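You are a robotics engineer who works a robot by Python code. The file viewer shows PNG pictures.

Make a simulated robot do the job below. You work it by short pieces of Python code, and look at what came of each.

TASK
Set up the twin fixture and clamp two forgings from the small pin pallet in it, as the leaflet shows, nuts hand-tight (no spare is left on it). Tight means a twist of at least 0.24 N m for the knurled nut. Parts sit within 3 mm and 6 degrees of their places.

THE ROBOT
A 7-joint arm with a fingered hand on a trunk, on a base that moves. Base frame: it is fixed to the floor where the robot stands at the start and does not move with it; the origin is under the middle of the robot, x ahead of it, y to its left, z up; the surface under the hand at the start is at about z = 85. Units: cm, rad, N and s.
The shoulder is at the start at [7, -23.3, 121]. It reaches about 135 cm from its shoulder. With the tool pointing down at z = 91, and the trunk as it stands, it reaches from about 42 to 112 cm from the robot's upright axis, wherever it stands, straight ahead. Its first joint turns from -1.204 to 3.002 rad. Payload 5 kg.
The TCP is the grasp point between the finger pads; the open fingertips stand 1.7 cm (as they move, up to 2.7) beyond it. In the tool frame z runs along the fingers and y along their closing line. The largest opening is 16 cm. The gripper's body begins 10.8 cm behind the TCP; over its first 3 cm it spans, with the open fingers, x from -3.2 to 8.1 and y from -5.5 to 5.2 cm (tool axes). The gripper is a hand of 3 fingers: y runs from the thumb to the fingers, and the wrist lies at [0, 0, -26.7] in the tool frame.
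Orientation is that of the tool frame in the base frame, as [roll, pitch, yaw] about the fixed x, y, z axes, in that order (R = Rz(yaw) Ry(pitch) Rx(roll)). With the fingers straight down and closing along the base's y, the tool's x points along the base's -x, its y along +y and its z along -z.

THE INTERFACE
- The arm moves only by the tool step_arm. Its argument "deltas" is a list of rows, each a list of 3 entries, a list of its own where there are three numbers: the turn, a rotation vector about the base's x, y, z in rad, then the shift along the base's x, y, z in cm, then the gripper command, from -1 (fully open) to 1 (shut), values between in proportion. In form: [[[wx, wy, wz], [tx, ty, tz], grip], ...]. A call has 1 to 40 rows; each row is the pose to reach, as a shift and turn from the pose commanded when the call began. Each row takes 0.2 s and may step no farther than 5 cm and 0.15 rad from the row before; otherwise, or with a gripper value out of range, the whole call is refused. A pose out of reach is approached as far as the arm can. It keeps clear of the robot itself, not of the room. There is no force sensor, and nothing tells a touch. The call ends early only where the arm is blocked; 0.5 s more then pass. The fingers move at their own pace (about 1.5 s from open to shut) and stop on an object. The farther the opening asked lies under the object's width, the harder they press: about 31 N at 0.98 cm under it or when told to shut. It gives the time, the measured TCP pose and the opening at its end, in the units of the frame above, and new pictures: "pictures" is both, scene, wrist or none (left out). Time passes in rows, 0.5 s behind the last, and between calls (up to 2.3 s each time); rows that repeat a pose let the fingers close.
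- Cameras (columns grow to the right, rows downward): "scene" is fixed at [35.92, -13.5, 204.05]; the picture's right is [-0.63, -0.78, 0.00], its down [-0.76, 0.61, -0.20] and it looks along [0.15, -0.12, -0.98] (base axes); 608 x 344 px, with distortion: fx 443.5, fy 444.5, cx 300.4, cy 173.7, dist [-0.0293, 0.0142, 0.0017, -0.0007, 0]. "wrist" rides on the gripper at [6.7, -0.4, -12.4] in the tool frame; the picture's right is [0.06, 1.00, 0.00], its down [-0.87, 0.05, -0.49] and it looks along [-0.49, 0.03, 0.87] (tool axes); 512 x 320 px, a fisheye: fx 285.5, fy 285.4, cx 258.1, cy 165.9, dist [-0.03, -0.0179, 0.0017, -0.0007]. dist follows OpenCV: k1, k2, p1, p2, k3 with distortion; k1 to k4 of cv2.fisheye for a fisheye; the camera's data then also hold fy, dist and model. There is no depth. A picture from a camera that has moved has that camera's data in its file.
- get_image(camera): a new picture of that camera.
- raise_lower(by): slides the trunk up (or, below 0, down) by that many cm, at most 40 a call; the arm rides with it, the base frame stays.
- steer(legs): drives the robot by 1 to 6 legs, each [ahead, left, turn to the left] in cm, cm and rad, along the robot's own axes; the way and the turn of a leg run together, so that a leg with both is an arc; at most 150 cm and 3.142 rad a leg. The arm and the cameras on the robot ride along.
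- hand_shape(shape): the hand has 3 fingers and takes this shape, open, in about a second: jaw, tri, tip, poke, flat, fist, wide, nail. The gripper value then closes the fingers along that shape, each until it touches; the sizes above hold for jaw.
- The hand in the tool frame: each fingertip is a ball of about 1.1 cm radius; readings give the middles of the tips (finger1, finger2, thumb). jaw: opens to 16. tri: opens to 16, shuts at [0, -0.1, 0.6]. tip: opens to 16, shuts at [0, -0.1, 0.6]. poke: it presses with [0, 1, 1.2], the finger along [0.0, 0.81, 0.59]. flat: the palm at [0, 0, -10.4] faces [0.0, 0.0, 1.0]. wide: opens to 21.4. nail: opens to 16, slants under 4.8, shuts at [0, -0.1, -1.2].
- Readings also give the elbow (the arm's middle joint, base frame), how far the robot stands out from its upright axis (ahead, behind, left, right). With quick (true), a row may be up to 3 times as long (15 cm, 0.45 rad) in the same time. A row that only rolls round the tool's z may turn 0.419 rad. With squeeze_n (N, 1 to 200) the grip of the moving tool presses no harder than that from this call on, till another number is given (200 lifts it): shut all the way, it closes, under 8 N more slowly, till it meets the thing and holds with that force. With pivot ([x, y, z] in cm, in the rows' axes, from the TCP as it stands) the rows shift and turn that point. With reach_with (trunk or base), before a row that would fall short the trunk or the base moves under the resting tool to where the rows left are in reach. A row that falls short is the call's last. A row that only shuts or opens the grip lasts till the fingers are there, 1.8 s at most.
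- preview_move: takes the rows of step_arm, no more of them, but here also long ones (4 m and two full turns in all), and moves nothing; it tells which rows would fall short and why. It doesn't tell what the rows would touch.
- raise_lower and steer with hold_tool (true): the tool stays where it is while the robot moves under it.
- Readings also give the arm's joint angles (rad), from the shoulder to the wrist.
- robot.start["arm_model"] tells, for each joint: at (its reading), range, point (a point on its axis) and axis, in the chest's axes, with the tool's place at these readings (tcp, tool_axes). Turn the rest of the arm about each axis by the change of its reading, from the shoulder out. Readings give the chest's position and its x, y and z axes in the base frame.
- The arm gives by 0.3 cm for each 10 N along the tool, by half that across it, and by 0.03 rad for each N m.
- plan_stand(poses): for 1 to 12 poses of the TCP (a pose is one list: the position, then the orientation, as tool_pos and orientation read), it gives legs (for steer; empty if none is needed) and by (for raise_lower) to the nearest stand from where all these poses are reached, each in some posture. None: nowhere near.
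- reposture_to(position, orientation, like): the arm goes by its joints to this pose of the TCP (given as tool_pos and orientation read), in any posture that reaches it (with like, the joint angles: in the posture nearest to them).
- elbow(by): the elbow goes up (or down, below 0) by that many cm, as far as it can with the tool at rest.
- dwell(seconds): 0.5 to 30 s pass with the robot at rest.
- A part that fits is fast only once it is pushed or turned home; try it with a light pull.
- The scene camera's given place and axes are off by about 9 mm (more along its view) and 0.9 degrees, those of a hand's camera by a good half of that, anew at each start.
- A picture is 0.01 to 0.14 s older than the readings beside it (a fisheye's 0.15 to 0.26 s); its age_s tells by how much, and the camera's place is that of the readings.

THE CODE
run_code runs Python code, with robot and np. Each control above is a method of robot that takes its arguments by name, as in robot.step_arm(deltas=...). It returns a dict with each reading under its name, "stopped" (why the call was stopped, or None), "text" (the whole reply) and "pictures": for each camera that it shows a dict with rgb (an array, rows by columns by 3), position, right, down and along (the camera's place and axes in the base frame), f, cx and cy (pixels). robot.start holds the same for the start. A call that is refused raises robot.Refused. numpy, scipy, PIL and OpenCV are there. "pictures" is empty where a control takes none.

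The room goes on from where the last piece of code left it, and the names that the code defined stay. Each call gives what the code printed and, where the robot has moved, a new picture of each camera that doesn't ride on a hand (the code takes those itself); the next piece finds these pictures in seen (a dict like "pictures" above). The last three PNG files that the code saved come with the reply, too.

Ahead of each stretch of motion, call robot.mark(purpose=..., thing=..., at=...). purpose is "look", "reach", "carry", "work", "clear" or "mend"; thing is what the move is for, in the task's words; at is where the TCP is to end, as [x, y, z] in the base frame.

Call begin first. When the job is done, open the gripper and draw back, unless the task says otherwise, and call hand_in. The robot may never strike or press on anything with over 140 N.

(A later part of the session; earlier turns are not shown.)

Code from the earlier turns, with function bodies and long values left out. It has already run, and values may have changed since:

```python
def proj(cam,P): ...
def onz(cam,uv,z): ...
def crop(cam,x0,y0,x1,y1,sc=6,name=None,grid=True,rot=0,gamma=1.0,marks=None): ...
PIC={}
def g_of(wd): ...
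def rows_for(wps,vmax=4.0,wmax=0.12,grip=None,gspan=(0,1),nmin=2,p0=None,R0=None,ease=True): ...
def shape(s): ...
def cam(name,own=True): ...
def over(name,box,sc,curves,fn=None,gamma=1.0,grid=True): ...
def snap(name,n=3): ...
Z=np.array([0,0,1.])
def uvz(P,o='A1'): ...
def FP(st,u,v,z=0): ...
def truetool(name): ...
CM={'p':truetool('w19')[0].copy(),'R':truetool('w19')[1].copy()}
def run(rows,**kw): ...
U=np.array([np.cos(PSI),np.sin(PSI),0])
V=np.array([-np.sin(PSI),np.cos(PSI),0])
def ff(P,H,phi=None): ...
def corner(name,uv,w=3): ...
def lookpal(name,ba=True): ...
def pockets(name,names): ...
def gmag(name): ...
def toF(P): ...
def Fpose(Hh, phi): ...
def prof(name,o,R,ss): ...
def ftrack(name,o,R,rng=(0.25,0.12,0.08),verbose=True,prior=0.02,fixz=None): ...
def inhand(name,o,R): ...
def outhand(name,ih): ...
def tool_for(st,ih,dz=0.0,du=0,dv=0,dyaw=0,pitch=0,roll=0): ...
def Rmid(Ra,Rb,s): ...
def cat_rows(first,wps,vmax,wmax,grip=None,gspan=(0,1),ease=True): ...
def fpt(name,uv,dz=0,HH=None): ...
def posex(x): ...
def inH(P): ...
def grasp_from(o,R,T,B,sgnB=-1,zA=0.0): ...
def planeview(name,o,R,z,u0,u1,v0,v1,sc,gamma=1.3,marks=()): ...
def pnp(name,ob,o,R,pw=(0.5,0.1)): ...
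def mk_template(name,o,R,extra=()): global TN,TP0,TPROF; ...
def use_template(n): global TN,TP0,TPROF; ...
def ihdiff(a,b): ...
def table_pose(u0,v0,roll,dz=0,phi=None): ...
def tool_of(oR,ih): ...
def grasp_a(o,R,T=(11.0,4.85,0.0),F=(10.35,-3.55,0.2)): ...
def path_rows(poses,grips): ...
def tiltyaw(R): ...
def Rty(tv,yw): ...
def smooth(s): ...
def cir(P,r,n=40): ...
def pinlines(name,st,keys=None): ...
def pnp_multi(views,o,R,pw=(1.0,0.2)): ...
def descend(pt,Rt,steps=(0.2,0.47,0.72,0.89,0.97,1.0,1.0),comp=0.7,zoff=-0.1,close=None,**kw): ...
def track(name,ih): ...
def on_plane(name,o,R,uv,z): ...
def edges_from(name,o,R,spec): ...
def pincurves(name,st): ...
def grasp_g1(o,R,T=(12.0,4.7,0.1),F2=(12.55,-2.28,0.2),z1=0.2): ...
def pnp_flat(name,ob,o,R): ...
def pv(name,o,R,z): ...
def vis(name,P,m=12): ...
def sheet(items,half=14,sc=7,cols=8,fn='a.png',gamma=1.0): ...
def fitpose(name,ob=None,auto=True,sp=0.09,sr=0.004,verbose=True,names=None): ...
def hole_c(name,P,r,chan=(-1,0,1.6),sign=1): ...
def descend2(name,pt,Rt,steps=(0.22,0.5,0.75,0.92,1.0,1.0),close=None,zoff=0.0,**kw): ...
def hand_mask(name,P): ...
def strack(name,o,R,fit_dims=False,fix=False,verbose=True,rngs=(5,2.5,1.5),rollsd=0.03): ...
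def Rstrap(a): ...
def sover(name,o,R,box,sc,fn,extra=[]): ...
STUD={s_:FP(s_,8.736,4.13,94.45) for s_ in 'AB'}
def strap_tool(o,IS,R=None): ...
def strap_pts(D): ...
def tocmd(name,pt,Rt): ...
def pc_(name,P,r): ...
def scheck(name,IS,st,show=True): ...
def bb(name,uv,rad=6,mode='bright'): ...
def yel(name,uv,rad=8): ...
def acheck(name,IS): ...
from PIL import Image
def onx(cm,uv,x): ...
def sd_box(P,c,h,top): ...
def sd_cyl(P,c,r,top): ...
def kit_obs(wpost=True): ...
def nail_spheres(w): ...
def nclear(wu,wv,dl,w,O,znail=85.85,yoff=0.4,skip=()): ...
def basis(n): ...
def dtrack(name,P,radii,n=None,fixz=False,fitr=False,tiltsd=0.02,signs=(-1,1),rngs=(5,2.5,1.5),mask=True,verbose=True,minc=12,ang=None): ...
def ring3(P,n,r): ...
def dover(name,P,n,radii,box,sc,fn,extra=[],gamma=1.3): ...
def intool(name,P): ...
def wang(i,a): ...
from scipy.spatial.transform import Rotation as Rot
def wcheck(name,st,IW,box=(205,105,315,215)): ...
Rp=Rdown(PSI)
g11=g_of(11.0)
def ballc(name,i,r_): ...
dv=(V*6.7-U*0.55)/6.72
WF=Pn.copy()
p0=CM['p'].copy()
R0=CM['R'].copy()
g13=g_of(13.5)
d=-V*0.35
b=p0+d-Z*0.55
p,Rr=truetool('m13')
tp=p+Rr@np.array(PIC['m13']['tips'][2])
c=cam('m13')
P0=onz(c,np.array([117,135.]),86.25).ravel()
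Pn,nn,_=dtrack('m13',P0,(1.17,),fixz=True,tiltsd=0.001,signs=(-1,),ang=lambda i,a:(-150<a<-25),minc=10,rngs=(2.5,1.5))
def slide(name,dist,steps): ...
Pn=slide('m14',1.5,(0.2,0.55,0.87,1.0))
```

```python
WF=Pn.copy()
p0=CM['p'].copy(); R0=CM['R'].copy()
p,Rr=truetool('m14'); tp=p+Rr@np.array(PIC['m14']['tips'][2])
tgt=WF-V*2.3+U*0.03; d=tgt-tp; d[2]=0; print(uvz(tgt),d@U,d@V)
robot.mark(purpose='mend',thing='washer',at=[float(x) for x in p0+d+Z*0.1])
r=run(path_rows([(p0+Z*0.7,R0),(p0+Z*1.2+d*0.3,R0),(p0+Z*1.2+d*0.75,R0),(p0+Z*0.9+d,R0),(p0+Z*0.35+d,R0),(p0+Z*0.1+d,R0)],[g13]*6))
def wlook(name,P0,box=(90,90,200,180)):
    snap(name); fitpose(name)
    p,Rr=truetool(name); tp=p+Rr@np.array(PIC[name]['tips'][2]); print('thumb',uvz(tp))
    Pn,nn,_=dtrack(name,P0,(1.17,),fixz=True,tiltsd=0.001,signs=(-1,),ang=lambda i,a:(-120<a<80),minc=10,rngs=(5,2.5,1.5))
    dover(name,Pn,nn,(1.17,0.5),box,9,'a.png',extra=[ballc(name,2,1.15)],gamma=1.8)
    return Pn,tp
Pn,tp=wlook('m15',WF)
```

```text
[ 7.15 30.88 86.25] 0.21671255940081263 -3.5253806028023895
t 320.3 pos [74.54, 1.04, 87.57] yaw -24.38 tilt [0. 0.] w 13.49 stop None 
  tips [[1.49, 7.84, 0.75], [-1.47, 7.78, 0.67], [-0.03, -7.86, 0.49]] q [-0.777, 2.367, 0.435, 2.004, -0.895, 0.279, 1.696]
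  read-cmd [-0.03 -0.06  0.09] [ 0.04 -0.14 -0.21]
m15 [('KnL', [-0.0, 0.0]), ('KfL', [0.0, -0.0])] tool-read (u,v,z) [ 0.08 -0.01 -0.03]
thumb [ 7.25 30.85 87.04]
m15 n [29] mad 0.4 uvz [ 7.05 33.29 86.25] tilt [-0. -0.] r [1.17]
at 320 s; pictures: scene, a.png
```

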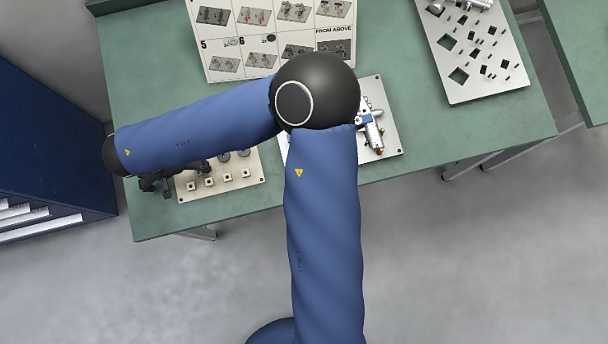

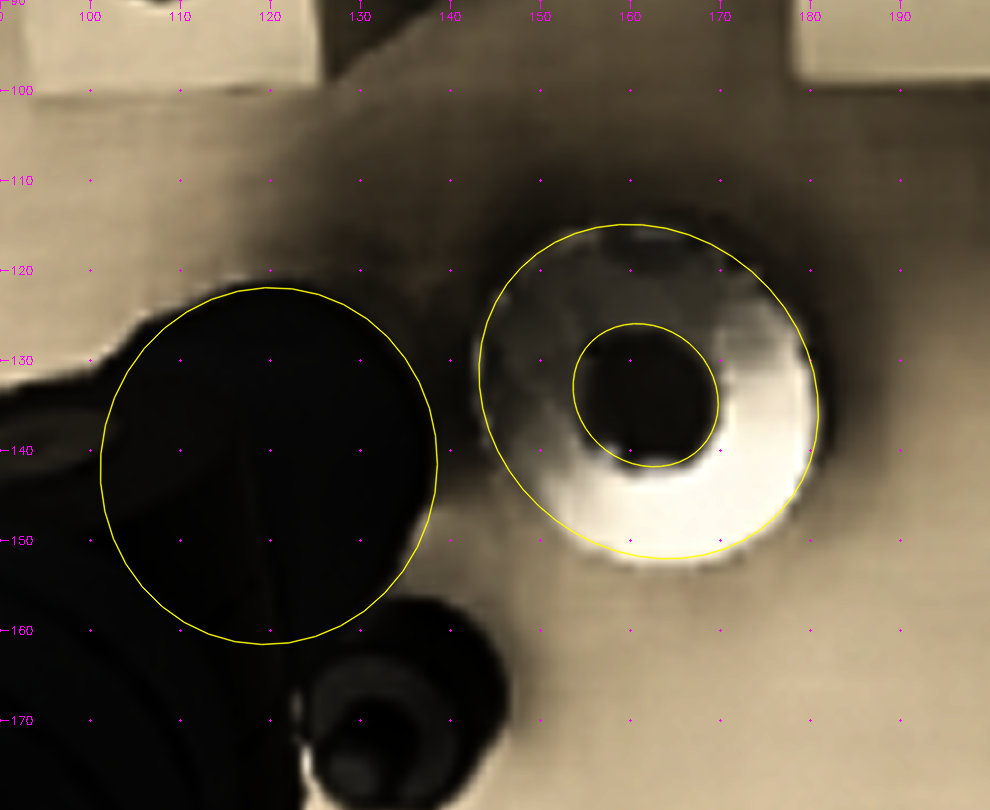

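```python
robot.mark(purpose='work',thing='washer',at=[float(x) for x in CM['p']+V*4.9-U*0.35])
p0=CM['p'].copy(); R0=CM['R'].copy()
d=V*2.7-U*0.2+Z*0.04
r=run(path_rows([(p0+d*s,R0) for s in (0.14,0.33,0.55,0.77,0.93,1.0)],[g13]*6))
Pn,tp=wlook('m16',Pn+V*2.25-U*0.18)
```

```text
t 322.0 pos [75.47, 3.73, 87.42] yaw -24.38 tilt [ 0. -0.] w 13.49 stop None 
  tips [[1.49, 7.84, 0.75], [-1.47, 7.78, 0.67], [-0.02, -8.06, 0.55]] q [-0.81, 2.409, 0.468, 1.981, -0.885, 0.293, 1.73]
  read-cmd [-0.02  0.08 -0.1 ] [-0.08 -0.09 -0.21]
m16 [('KnL', [-0.0, 0.0]), ('KfL', [-0.0, 0.0])] tool-read (u,v,z) [ 0.14 -0.1   0.04]
thumb [ 7.05 33.39 86.93]
m16 n [31] mad 0.13 uvz [ 6.93 35.54 86.25] tilt [-0. -0.] r [1.17]
at 322 s; pictures: scene, a.png
```

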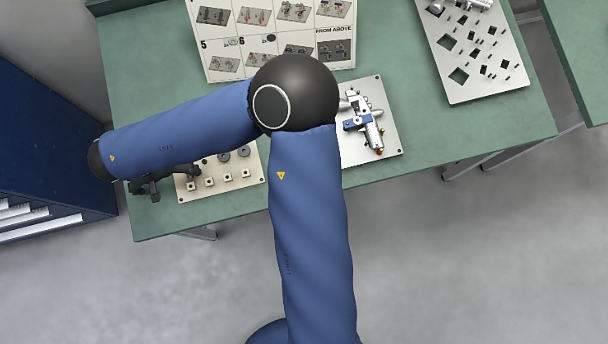

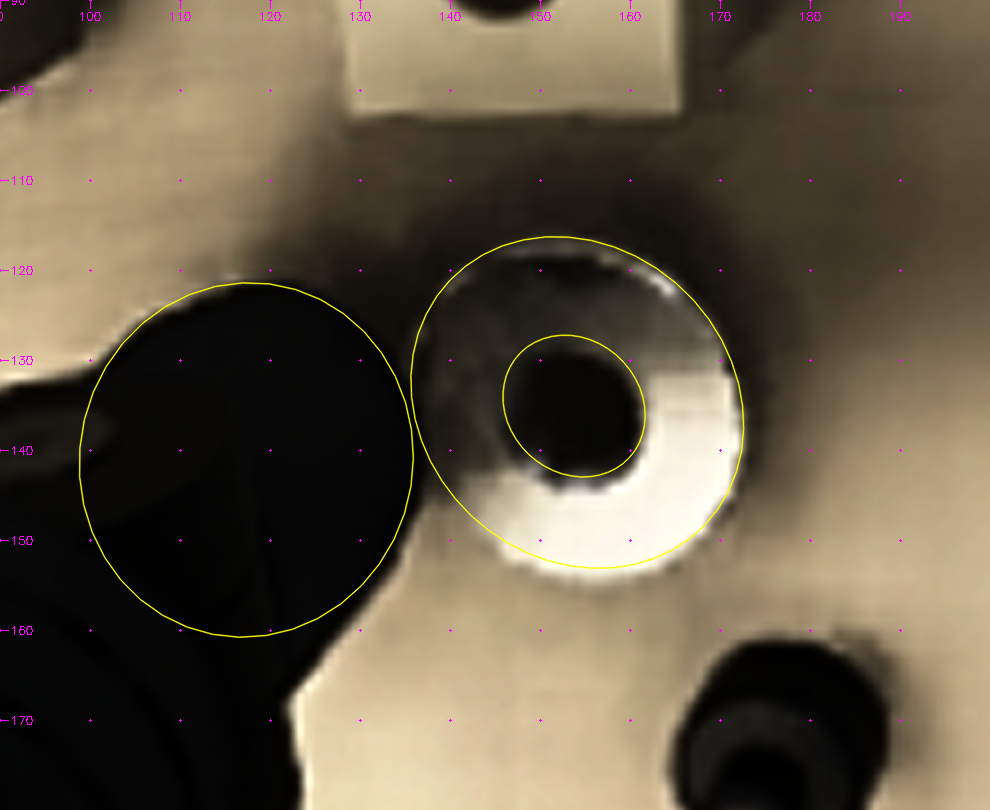

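```python
p0=CM['p'].copy(); R0=CM['R'].copy()
d=V*2.25-U*0.06+Z*0.06
b=p0+d
WT=FP('A',6.8,37.75,86.25)
hv=WT-V*0.4; hv[2]=87.5
g23=g_of(2.3)
r=run(path_rows([(p0+d*s,R0) for s in (0.17,0.42,0.68,0.9,1.0)],[g13]*5))
robot.mark(purpose='reach',thing='washer',at=[float(hv[0]),float(hv[1]),85.75])
def lerp(a,b,s): return a+(b-a)*s
top=hv.copy(); top[2]=89.6; b2=b.copy(); b2[2]=89.6
poses=[(b-V*0.3+Z*0.8,R0),(lerp(b2,top,0.12),R0),(lerp(b2,top,0.35),R0),(lerp(b2,top,0.6),R0),(lerp(b2,top,0.82),R0),(lerp(b2,top,0.97)-Z*0.2,R0),(top-Z*0.9,R0),(hv+Z*0.4,R0),(hv,R0)]
gs=[g13]+[lerp(g13,g23,s) for s in (0.2,0.4,0.62,0.85,1,1,1,1)]
r=run(path_rows(poses,gs))
snap('m17'); fitpose('m17')
Pn,nn,_=dtrack('m17',WT,(1.17,0.51),fixz=True,tiltsd=0.001,rngs=(7,3,1.5))
print(intool('m17',Pn))
dover('m17',Pn,nn,(1.17,0.51),[200,90,320,210],7,'b.png',gamma=1.6)
crop(PIC['m17'],0,0,512,320,2,'a.png',gamma=1.5)
print(nclear(*uvz(Pn)[:2],0,2.3,kit_obs(False)),nclear(*uvz(Pn)[:2],0,0.9,kit_obs(False)))
```

```text
t 323.2 pos [76.41, 5.75, 87.63] yaw -24.38 tilt [ 0. -0.] w 13.49 stop None 
  tips [[1.49, 7.84, 0.75], [-1.47, 7.78, 0.67], [-0.02, -8.06, 0.55]] q [-0.831, 2.442, 0.492, 1.958, -0.88, 0.307, 1.751]
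  read-cmd [0.05 0.03 0.05] [-0.08 -0.09 -0.21]
t 325.6 pos [73.6, -0.13, 87.49] yaw -24.38 tilt [ 0. -0.] w 2.78 stop None 
  tips [[1.5, 2.33, -1.2], [-1.48, 2.27, -1.07], [-0.03, -2.86, -1.33]] q [-0.792, 2.3, 0.49, 2.019, -0.97, 0.251, 1.669]
  read-cmd [-0.05 -0.08 -0.01] [-0.08 -0.09 -0.21]
m17 [('KnL', [0.0, -0.0]), ('KfL', [-0.0, 0.0])] tool-read (u,v,z) [ 0.01 -0.05  0.02]
m17 n [53 60] mad 0.27 uvz [ 6.99 37.64 86.25] tilt [-0.  0.] r [1.17 0.51]
[-0.19  0.43  1.26]
(np.float64(0.9199682273596816), 'post0') (np.float64(0.46006788630961504), 'post1')
at 326 s; pictures: scene, b.png, a.png
```

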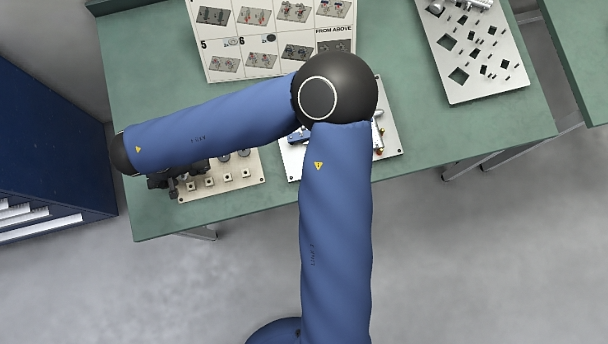

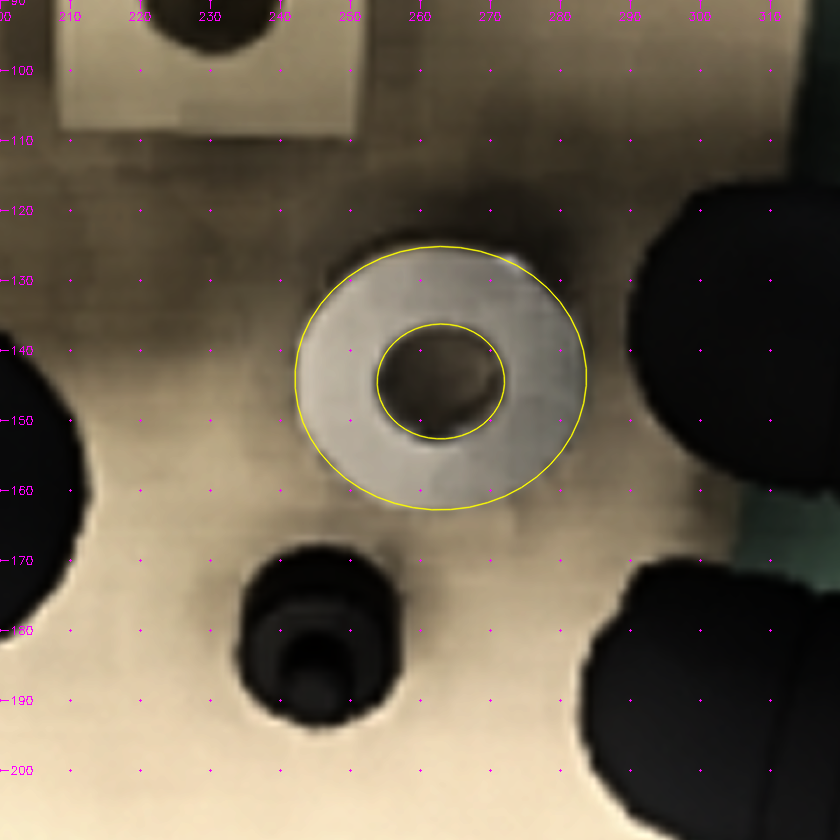

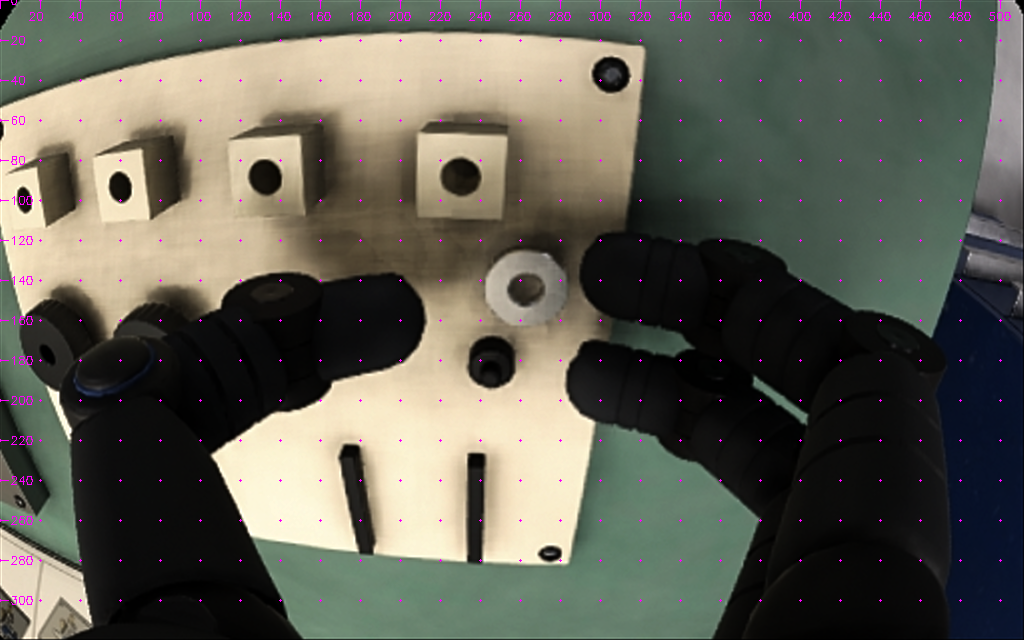

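```python
WF=Pn.copy()
pt=WF-Rp[:,1]*0.35-Rp[:,0]*0.03; pt[2]=85.55
pc,Rc=tocmd('m17',pt,Rp)
p0=CM['p'].copy(); R0=CM['R'].copy()
ss=[0.3,0.6,0.85,1.0]
poses=[(np.r_[p0[:2]+(pc-p0)[:2]*min(1,s*1.6),p0[2]+(pc-p0)[2]*s],Rmid(R0,Rc,min(1,s*1.6))) for s in ss]+[(pc,Rc)]*4
r=run(path_rows(poses,[g23]*5+[1,1,1]),squeeze_n=5)
snap('m18'); fitpose('m18')
P_,n_,_=dtrack('m18',WF,(1.17,0.51),tiltsd=0.03,ang=wang,signs=(0,0)); print(intool('m18',P_))
dover('m18',P_,n_,(1.17,0.51),[195,100,325,210],8,'a.png',gamma=1.8)
```

```text
t 327.7 pos [73.78, 0.02, 85.58] yaw -23.93 tilt [0. 0.] w 1.32 stop None 
  tips [[1.54, 1.65, -1.19], [-1.51, 1.63, -1.21], [0.0, -1.86, -1.44]] q [-0.826, 2.306, 0.487, 2.009, -0.948, 0.232, 1.658]
  read-cmd [-0.1   0.1   0.04] [-0.07 -0.2  -0.01]
m18 [('KnL', [-0.0, -0.0]), ('KfR', [0.1, -0.0]), ('KfL', [-0.0, 0.0])] tool-read (u,v,z) [ 0.09 -0.03  0.02]
m18 n [20 59] mad 0.31 uvz [ 7.26 37.49 85.71] tilt [-2.4  4.9] r [1.17 0.51]
[-0.28  0.05 -0.1 ]
at 328 s; pictures: scene, a.png
```

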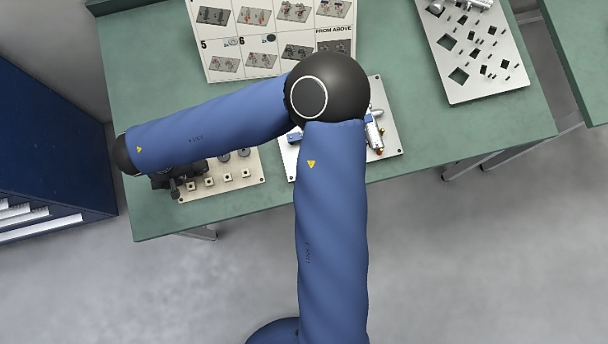

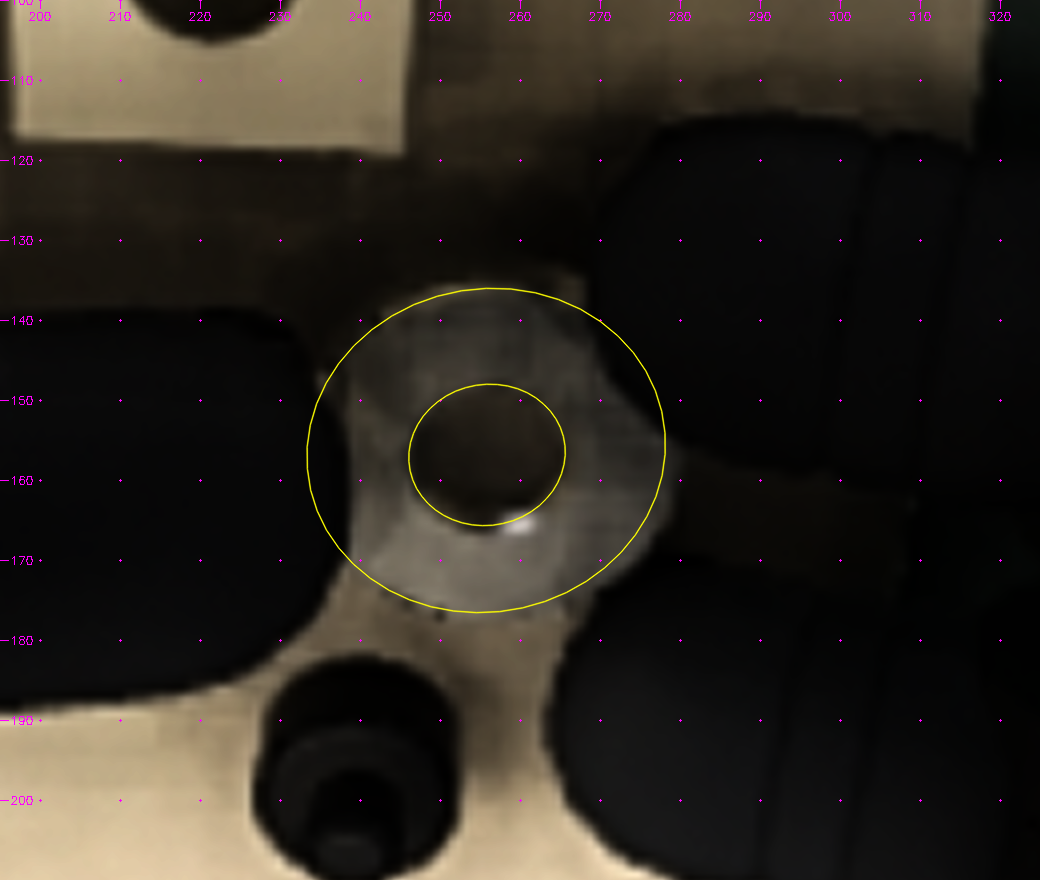

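```python
r=robot.dwell(seconds=0.7)
snap('m19'); fitpose('m19'); print(PIC['m19']['tips'],PIC['m19']['width'],PIC['m19']['tool_pos'])
P_,n_,_=dtrack('m19',WF,(1.17,0.51),fixz=True,tiltsd=0.01,ang=wang,signs=(0,0)); print(intool('m19',P_))
dover('m19',P_,n_,(1.17,0.51),[195,100,325,210],8,'a.png',gamma=1.8)
```

```text
m19 [('KnL', [-0.0, 0.0]), ('KfR', [0.1, -0.0]), ('KfL', [-0.0, 0.0])] tool-read (u,v,z) [ 0.1  -0.09 -0.01]
[[ 1.54  1.65 -1.19]
 [-1.51  1.63 -1.21]
 [ 0.   -1.86 -1.44]] 1.32 [73.78  0.02 85.58]
m19 n [22 53] mad 0.37 uvz [ 6.97 37.48 86.25] tilt [0.1 0.2] r [1.17 0.51]
[ 0.02  0.1  -0.68]
at 328 s; pictures: scene, a.png
```

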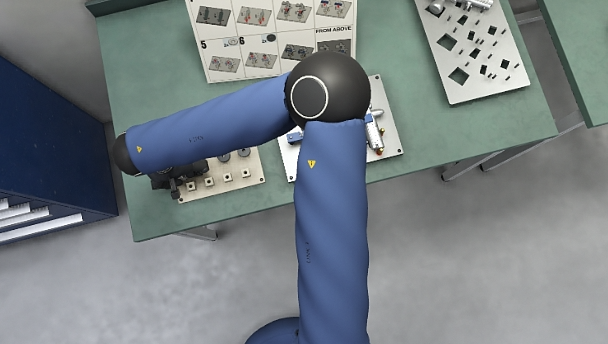

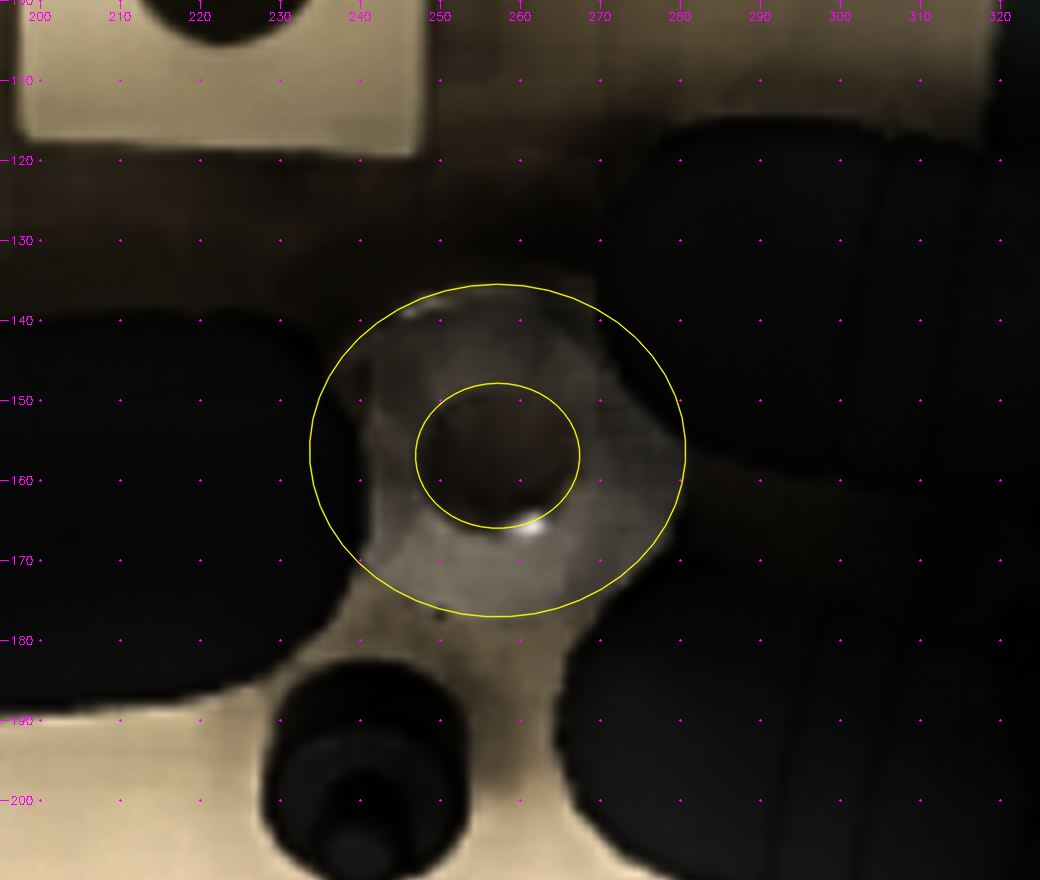

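```python
robot.mark(purpose='carry',thing='washer',at=[float(STUD['A'][0]),float(STUD['A'][1]),94.8])
p0=CM['p'].copy(); R0=CM['R'].copy()
r=run(path_rows([(p0+Z*z,R0) for z in (0.8,1.6,2.4)],[1]*3))
snap('m20'); fitpose('m20')
p,Rr=truetool('m20')
P_,n_,_=dtrack('m20',p+Rr@np.array([0.02,0.1,-0.68]),(1.17,0.51),fixz=True,tiltsd=0.01,ang=wang,signs=(0,0)); print(intool('m20',P_))
dover('m20',P_,n_,(1.17,0.51),[195,100,325,210],8,'a.png',gamma=1.6)
```

```text
t 329.5 pos [73.82, -0.07, 88.03] yaw -23.93 tilt [0. 0.] w 1.18 stop None 
  tips [[1.54, 1.65, -1.19], [-1.51, 1.63, -1.21], [-0.02, -1.8, -1.33]] q [-0.784, 2.306, 0.487, 2.014, -0.97, 0.264, 1.656]
  read-cmd [-0.06  0.01  0.09] [-0.07 -0.2  -0.01]
m20 [('KnL', [-0.0, 0.0]), ('KfL', [0.0, -0.0])] tool-read (u,v,z) [ 0.06 -0.12 -0.08]
m20 n [17 47] mad 0.2 uvz [ 7.06 37.38 88.63] tilt [4.3 1.7] r [1.17 0.51]
[-0.04  0.09 -0.68]
at 329 s; pictures: scene, a.png
```

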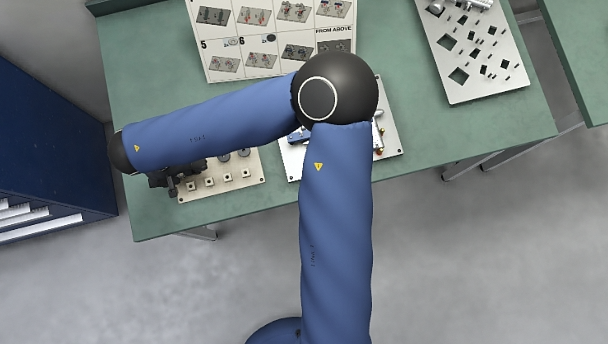

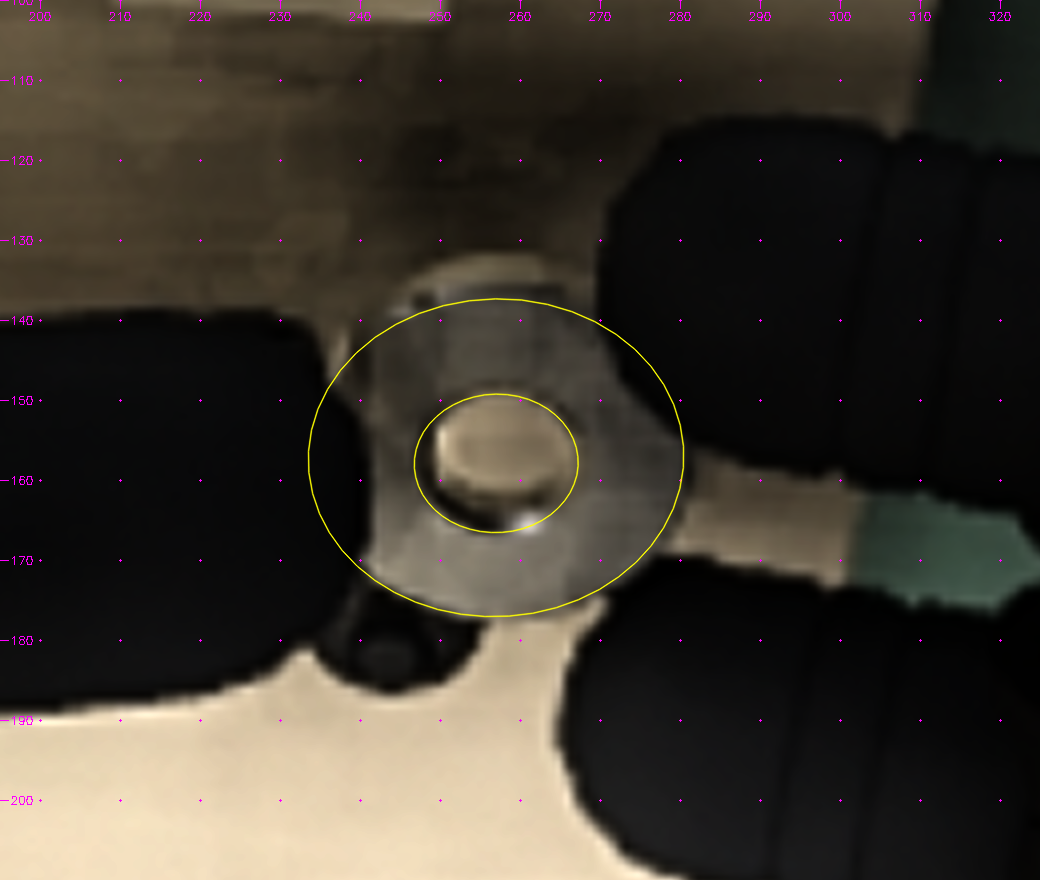

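```python
IW=np.array([0.02,0.11,-0.68])
pt=STUD['A']+Z*(0.4+0.5)-Rp@IW-V*0.08
wps=[(FP('A',7.4,31,93.0),Rp),(FP('A',8.4,14,97.0),Rp),(pt+V*1.5+Z*1.7,Rp)]
rows=rows_for(wps,vmax=3.6,wmax=0.1)
poses=[(CM['p']+np.array(r_[1]),Rot.from_rotvec(r_[0]).as_matrix()@CM['R']) for r_ in rows]
poses=poses[:-1]+[(pt+V*0.6+Z*1.4,Rp),(pt+Z*0.7,Rp),(pt+Z*0.15,Rp),(pt,Rp)]
print([np.round(uvz(p_),1).tolist() for p_,_ in poses])
r=run(path_rows(poses,[1]*len(poses)))
Pw=wcheck('m21','A',IW)
```

```text
[[7.1, 36.5, 88.8], [7.2, 34.5, 90.7], [7.4, 31.7, 92.6], [7.6, 28.5, 93.9], [7.8, 25.3, 95.0], [8.0, 22.0, 95.9], [8.2, 18.7, 96.5], [8.4, 15.3, 96.9], [8.6, 11.9, 96.9], [8.7, 8.5, 96.7], [8.8, 6.3, 96.4], [8.8, 4.5, 96.1], [8.8, 3.9, 95.4], [8.8, 3.9, 94.8], [8.8, 3.9, 94.7]]
t 332.8 pos [61.71, -31.34, 94.55] yaw -24.44 tilt [ 0. -0.] w 1.17 stop None 
  tips [[1.54, 1.65, -1.19], [-1.51, 1.63, -1.21], [-0.02, -1.8, -1.33]] q [0.169, 2.016, -0.37, 2.056, -1.204, 0.291, 1.105]
  read-cmd [-0.04 -0.01 -0.12] [-0.28 -0.12 -0.26]
m21 [('FfR', [-0.0, 0.1]), ('FfL', [-0.1, -0.0]), ('FnR', [0.0, 0.1]), ('KnR', [0.1, -0.0])] tool-read (u,v,z) [-0.02  0.01  0.22]
m21 n [15 47] mad 0.18 uvz [ 8.75  4.07 95.45] tilt [3.1 0.6] r [1.18 0.51]
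in tool [-0.04  0.14 -0.68] top - stud [ 0.01 -0.06  1.  ]
at 333 s; pictures: scene, b.png, a.png
```

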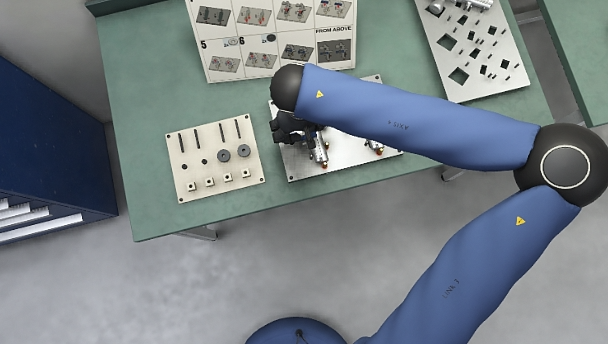

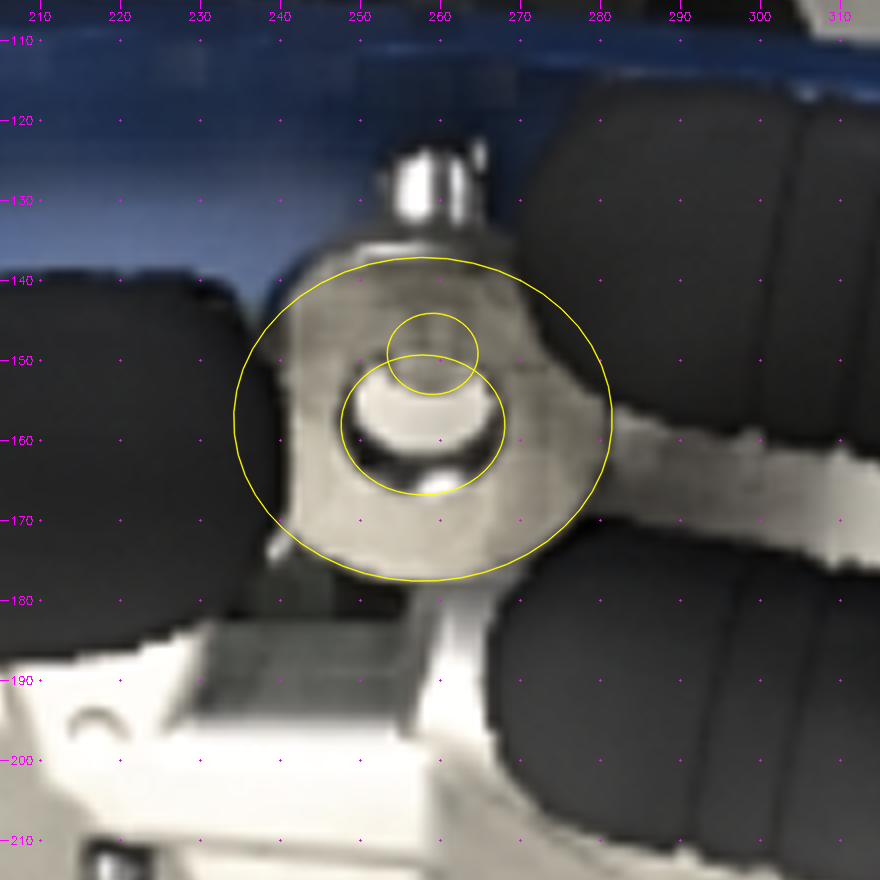

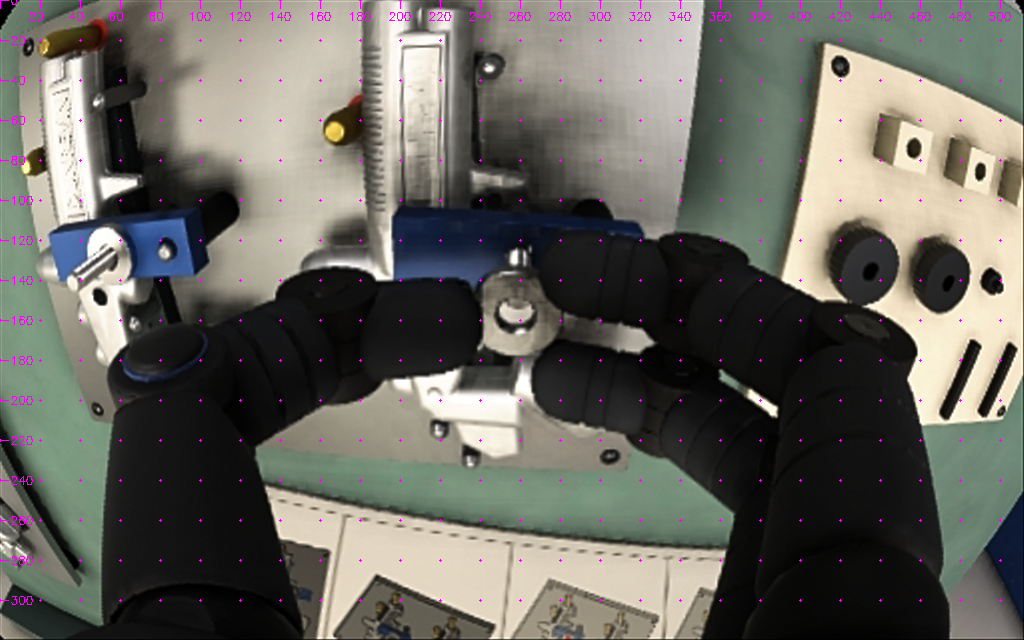

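```python
IW=np.array([0.01,0.13,-0.68])
p0=CM['p'].copy(); R0=CM['R'].copy(); d=V*0.06+U*0.04
r=run(path_rows([(p0+d-Z*0.15,R0),(p0+d-Z*0.4,R0),(p0+d-Z*0.6,R0),(p0+d-Z*0.85,R0),(p0+d-Z*1.1,R0)],[1]*5))
Pw=wcheck('m22','A',IW)
```

```text
t 334.1 pos [61.72, -31.37, 93.53] yaw -24.39 tilt [ 0. -0.] w 1.17 stop None 
  tips [[1.54, 1.65, -1.19], [-1.51, 1.63, -1.21], [-0.02, -1.8, -1.33]] q [0.161, 2.002, -0.375, 2.054, -1.199, 0.276, 1.105]
  read-cmd [-0.09 -0.07 -0.04] [-0.28 -0.12 -0.21]
m22 [('FfR', [-0.0, 0.2]), ('FfL', [-0.1, -0.0]), ('KnR', [0.1, -0.0])] tool-read (u,v,z) [0.02 0.05 0.22]
m22 n [23 55] mad 0.25 uvz [ 8.77  4.08 94.43] tilt [-1.2 -1.6] r [1.18 0.51]
in tool [-0.01  0.13 -0.68] top - stud [ 0.03 -0.05 -0.02]
at 334 s; pictures: scene, b.png, a.png
```

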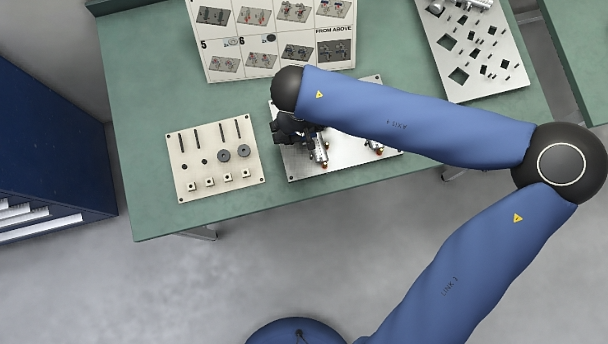

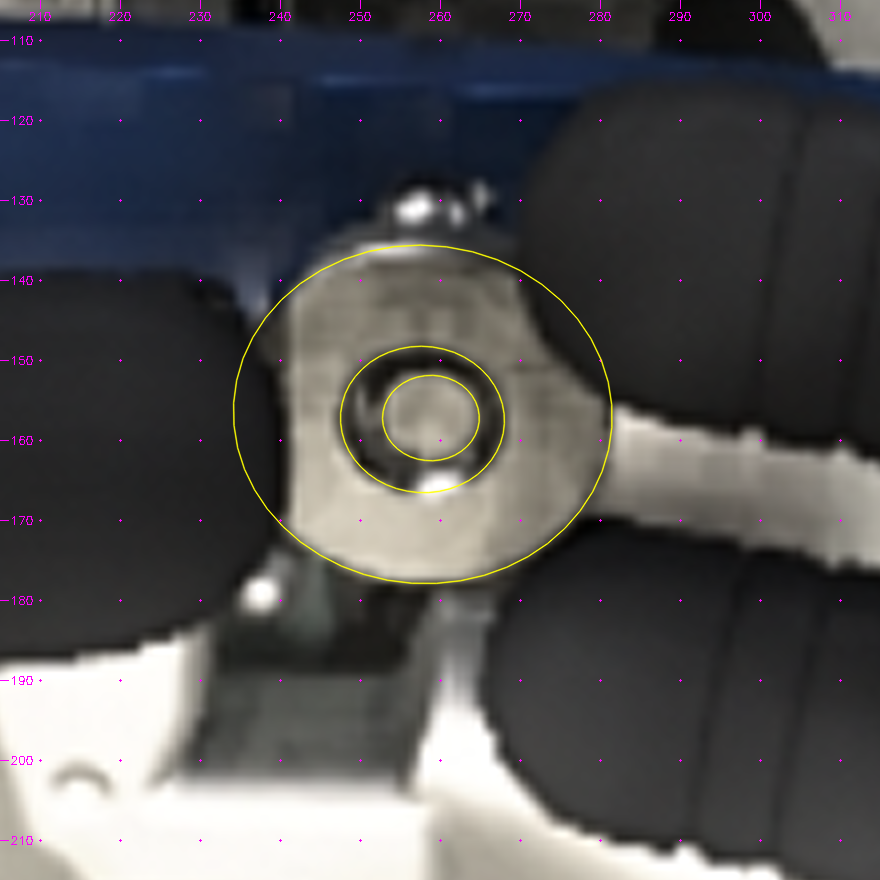

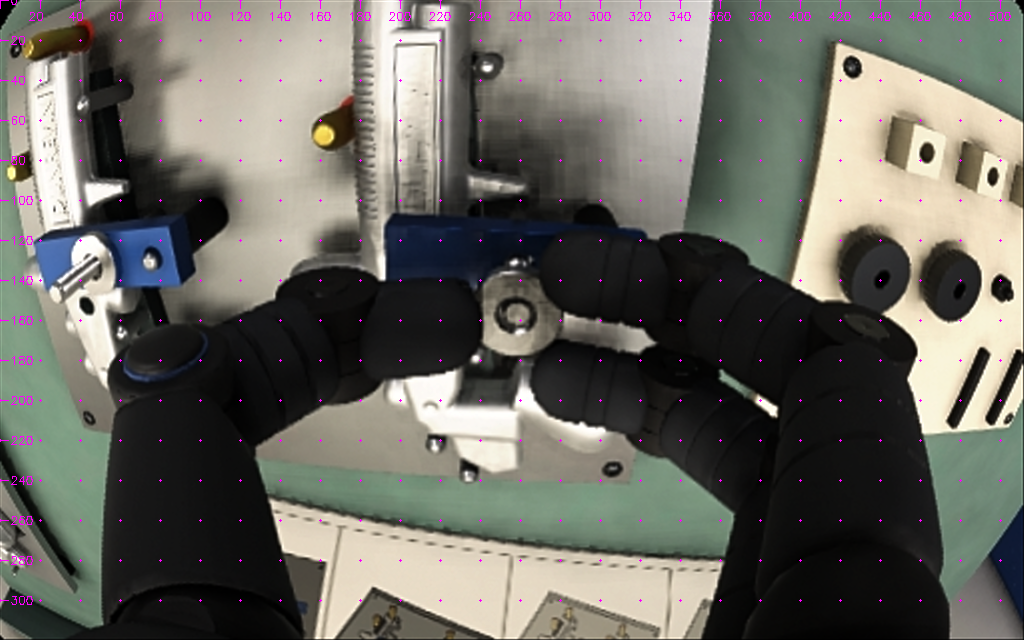

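```python
p0=CM['p'].copy(); R0=CM['R'].copy(); d=V*0.04
r=run(path_rows([(p0+d-Z*z,R0) for z in (0.35,0.85,1.4,1.85,2.05)],[1]*5))
robot.mark(purpose='clear',thing='washer',at=[float(x) for x in CM['p']+Z*6])
p0=CM['p'].copy(); g=g_of(3.0)
r=run(path_rows([(p0,R0),(p0+Z*0.3,R0),(p0+Z*1.5,R0),(p0+Z*3.3,R0),(p0+Z*5.0,R0),(p0+Z*6.0,R0)],[g]*6))
shape('jaw')
snap('n1'); fitpose('n1')
P9,n9,_=dtrack('n1',np.r_[STUD['A'][:2],91.9],(1.18,),fixz=True,tiltsd=0.01,signs=(0,))
dover('n1',P9,n9,(1.18,),[205,65,315,165],8,'b.png',extra=[pc_('n1',STUD['A'],0.3)],gamma=1.2)
crop(PIC['n1'],0,0,512,320,2,'a.png',gamma=1.2)
```

```text
t 335.3 pos [61.83, -31.27, 91.67] yaw -24.39 tilt [ 0. -0.] w 1.17 stop None 
  tips [[1.54, 1.65, -1.19], [-1.51, 1.63, -1.21], [-0.02, -1.8, -1.33]] q [0.148, 1.979, -0.387, 2.054, -1.187, 0.243, 1.107]
  read-cmd [ 0.01 -0.01  0.15] [-0.28 -0.12 -0.21]
t 338.0 pos [61.85, -31.31, 97.48] yaw -24.44 tilt [ 0.   -0.01] w 2.89 stop None 
  tips [[1.51, 2.48, -1.2], [-1.45, 2.53, -1.16], [-0.05, -2.71, -1.44]] q [0.176, 2.046, -0.342, 2.051, -1.223, 0.335, 1.1]
  read-cmd [ 0.03 -0.05 -0.04] [-0.31 -0.18 -0.26]
t 338.9 pos [61.85, -31.3, 97.46] yaw -24.39 tilt [ 0.   -0.01] w 15.14 stop None 
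  tips [[1.49, 8.54, 0.7], [-1.48, 8.65, 0.86], [0.05, -8.81, 0.55]] q [0.176, 2.046, -0.342, 2.051, -1.223, 0.335, 1.1]
n1 [('FfL', [-0.1, 0.0]), ('FnR', [0.0, 0.0]), ('KnR', [0.1, -0.0]), ('KfR', [0.0, 0.0]), ('KfL', [-0.2, -0.1])] tool-read (u,v,z) [-0.01  0.06  0.04]
n1 n [56] mad 0.28 uvz [ 8.88  4.11 91.9 ] tilt [-4.8 -1.4] r [1.18]
at 339 s; pictures: scene, b.png, a.png
```

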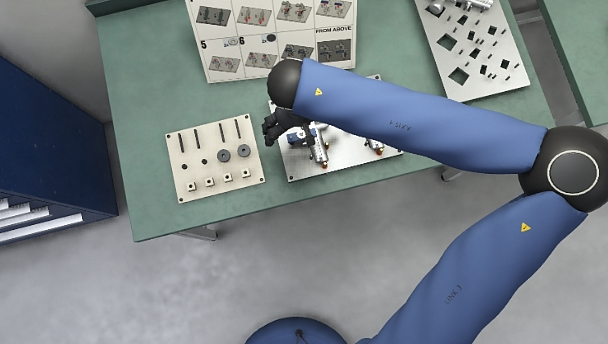

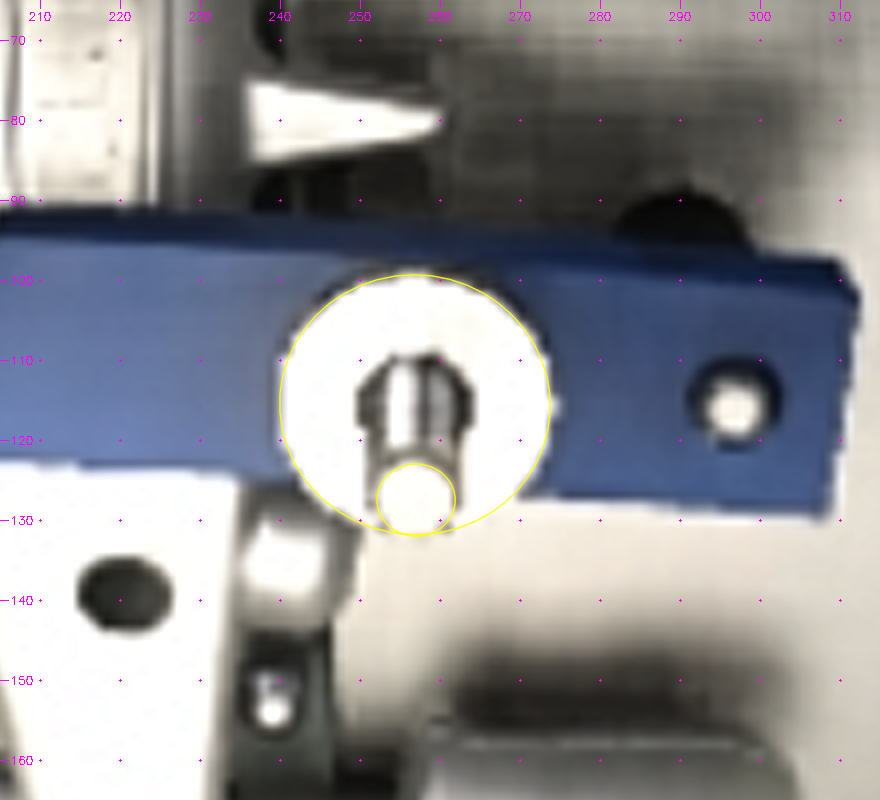

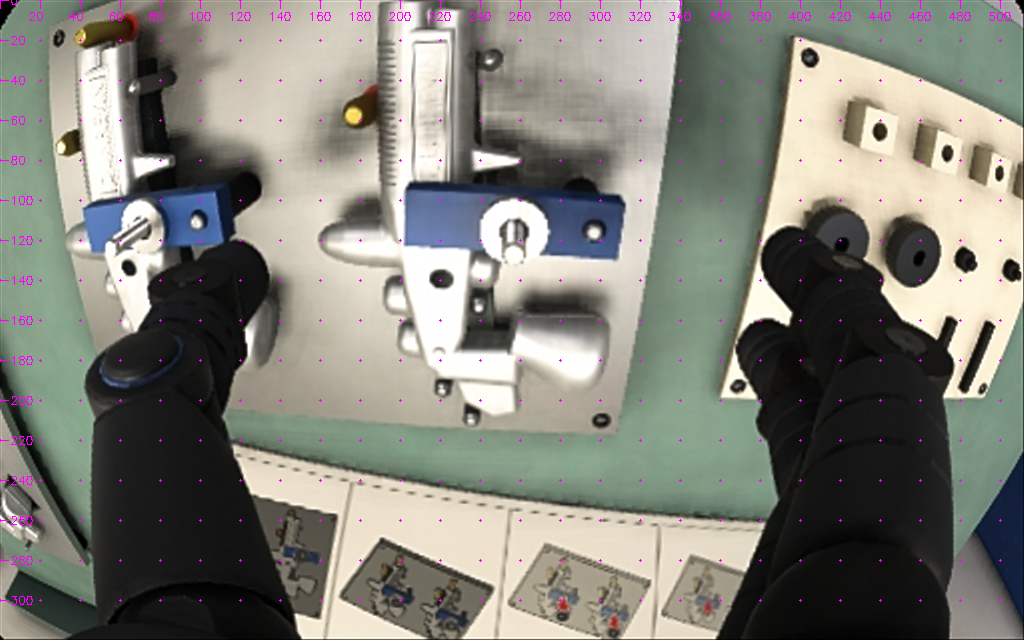

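```python
best=[]
for n in PIC:
    if n.startswith('s') : continue
    try:
        c=cam(n); P=FP('A',28,22,85.1); q=proj(c,np.array([P]))[0]; d=np.linalg.norm(P-np.array(c['position']))
        if 20<q[0]<490 and 20<q[1]<300: best.append((round(d,1),n,np.round(q)))
    except Exception as e: pass
print(sorted(best,key=lambda b:b[0])[:12])
crop(PIC['k16'],215,215,265,290,12,'b.png',gamma=1.9)
crop(PIC['m10'],5,125,105,190,10,'c.png',gamma=1.9)
```

```text
[(np.float64(20.8), 'k2', array([75., 85.])), (np.float64(23.0), 'k1', array([98., 77.])), (np.float64(34.1), 'm2', array([169., 289.])), (np.float64(34.6), 'w30', array([106., 263.])), (np.float64(34.8), 'w31', array([106., 262.])), (np.float64(34.9), 'w23', array([ 72., 240.])), (np.float64(35.0), 'w24', array([ 71., 240.])), (np.float64(35.3), 'm20', array([114., 296.])), (np.float64(35.6), 'm15', array([103., 296.])), (np.float64(35.7), 'm10', array([116., 290.])), (np.float64(36.1), 'w16', array([ 37., 217.])), (np.float64(36.2), 'w17', array([ 36., 217.]))]
at 339 s; pictures: b.png, c.png
```

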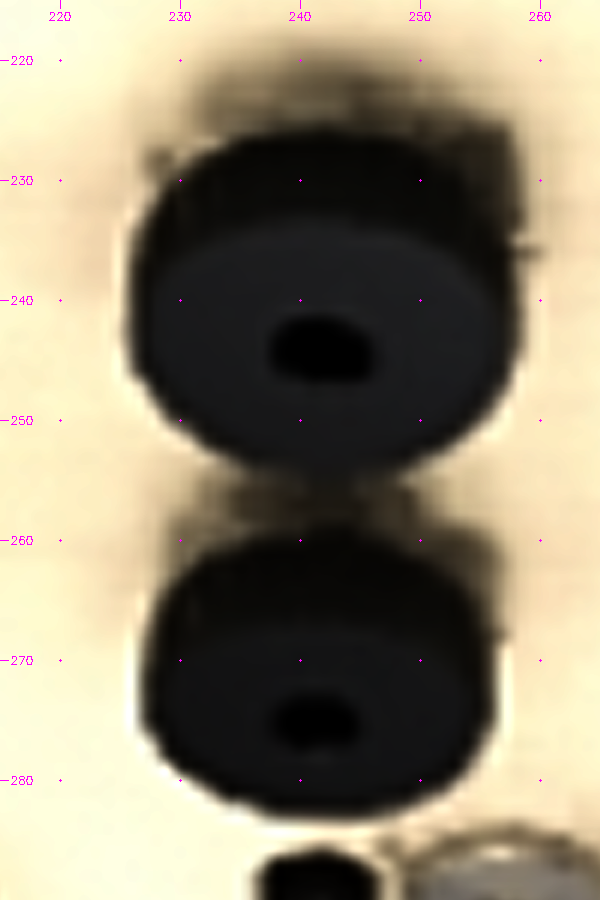

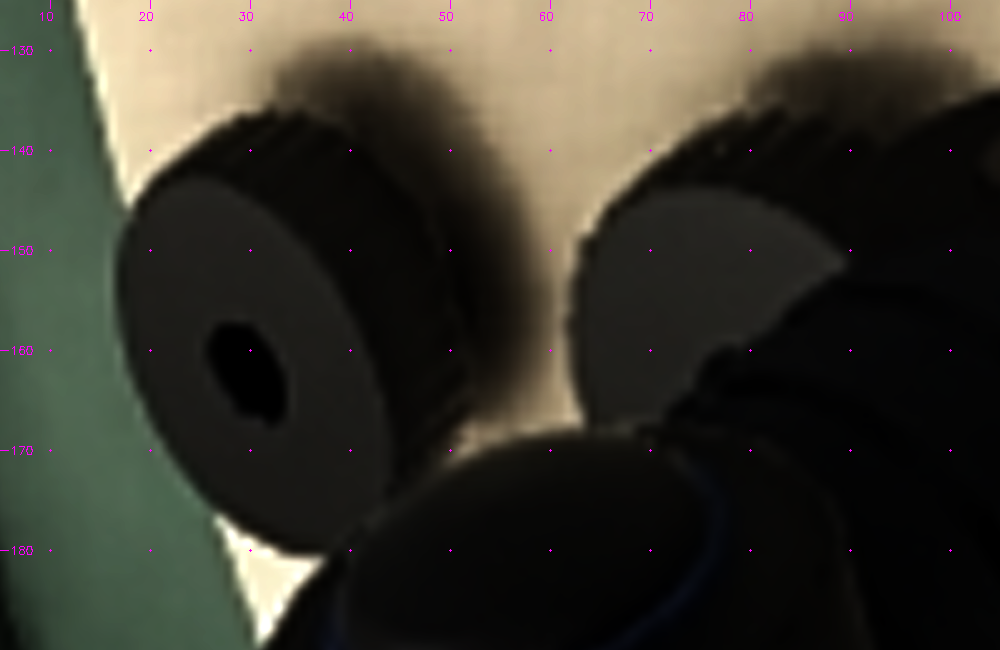

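```python
N1=FP('A',9.48,19.95,87.73); N2=FP('A',9.53,25.56,87.73)
cur=[pc_('k16',N1,1.65),pc_('k16',N1-Z*1.2,1.65),pc_('k16',N1,0.45),pc_('k16',N2,1.65),pc_('k16',N2-Z*1.2,1.65)]
over('k16',np.array([215,215,265,290]),12,cur,'b.png',gamma=2.2)
cur=[pc_('m10',N1,1.65),pc_('m10',N1-Z*1.2,1.65),pc_('m10',N1,0.45),pc_('m10',N2,1.65),pc_('m10',N2-Z*1.2,1.65)]
over('m10',np.array([5,125,105,190]),10,cur,'c.png',gamma=2.2)
ims=[]
for n,b in (('k2',(0,0,110,200)),('k1',(0,0,110,200)),('k4',(0,40,90,320))):
    im=PIC[n]['rgb'][b[1]:b[3],b[0]:b[2]]
    ims.append(np.array(Image.fromarray(im).rotate(-90,expand=True).resize((1100,int(1100*im.shape[1]/im.shape[0])),Image.BICUBIC)))
Image.fromarray(np.vstack(ims)).save('a.png')
```

```text
at 339 s; pictures: b.png, c.png, a.png
```

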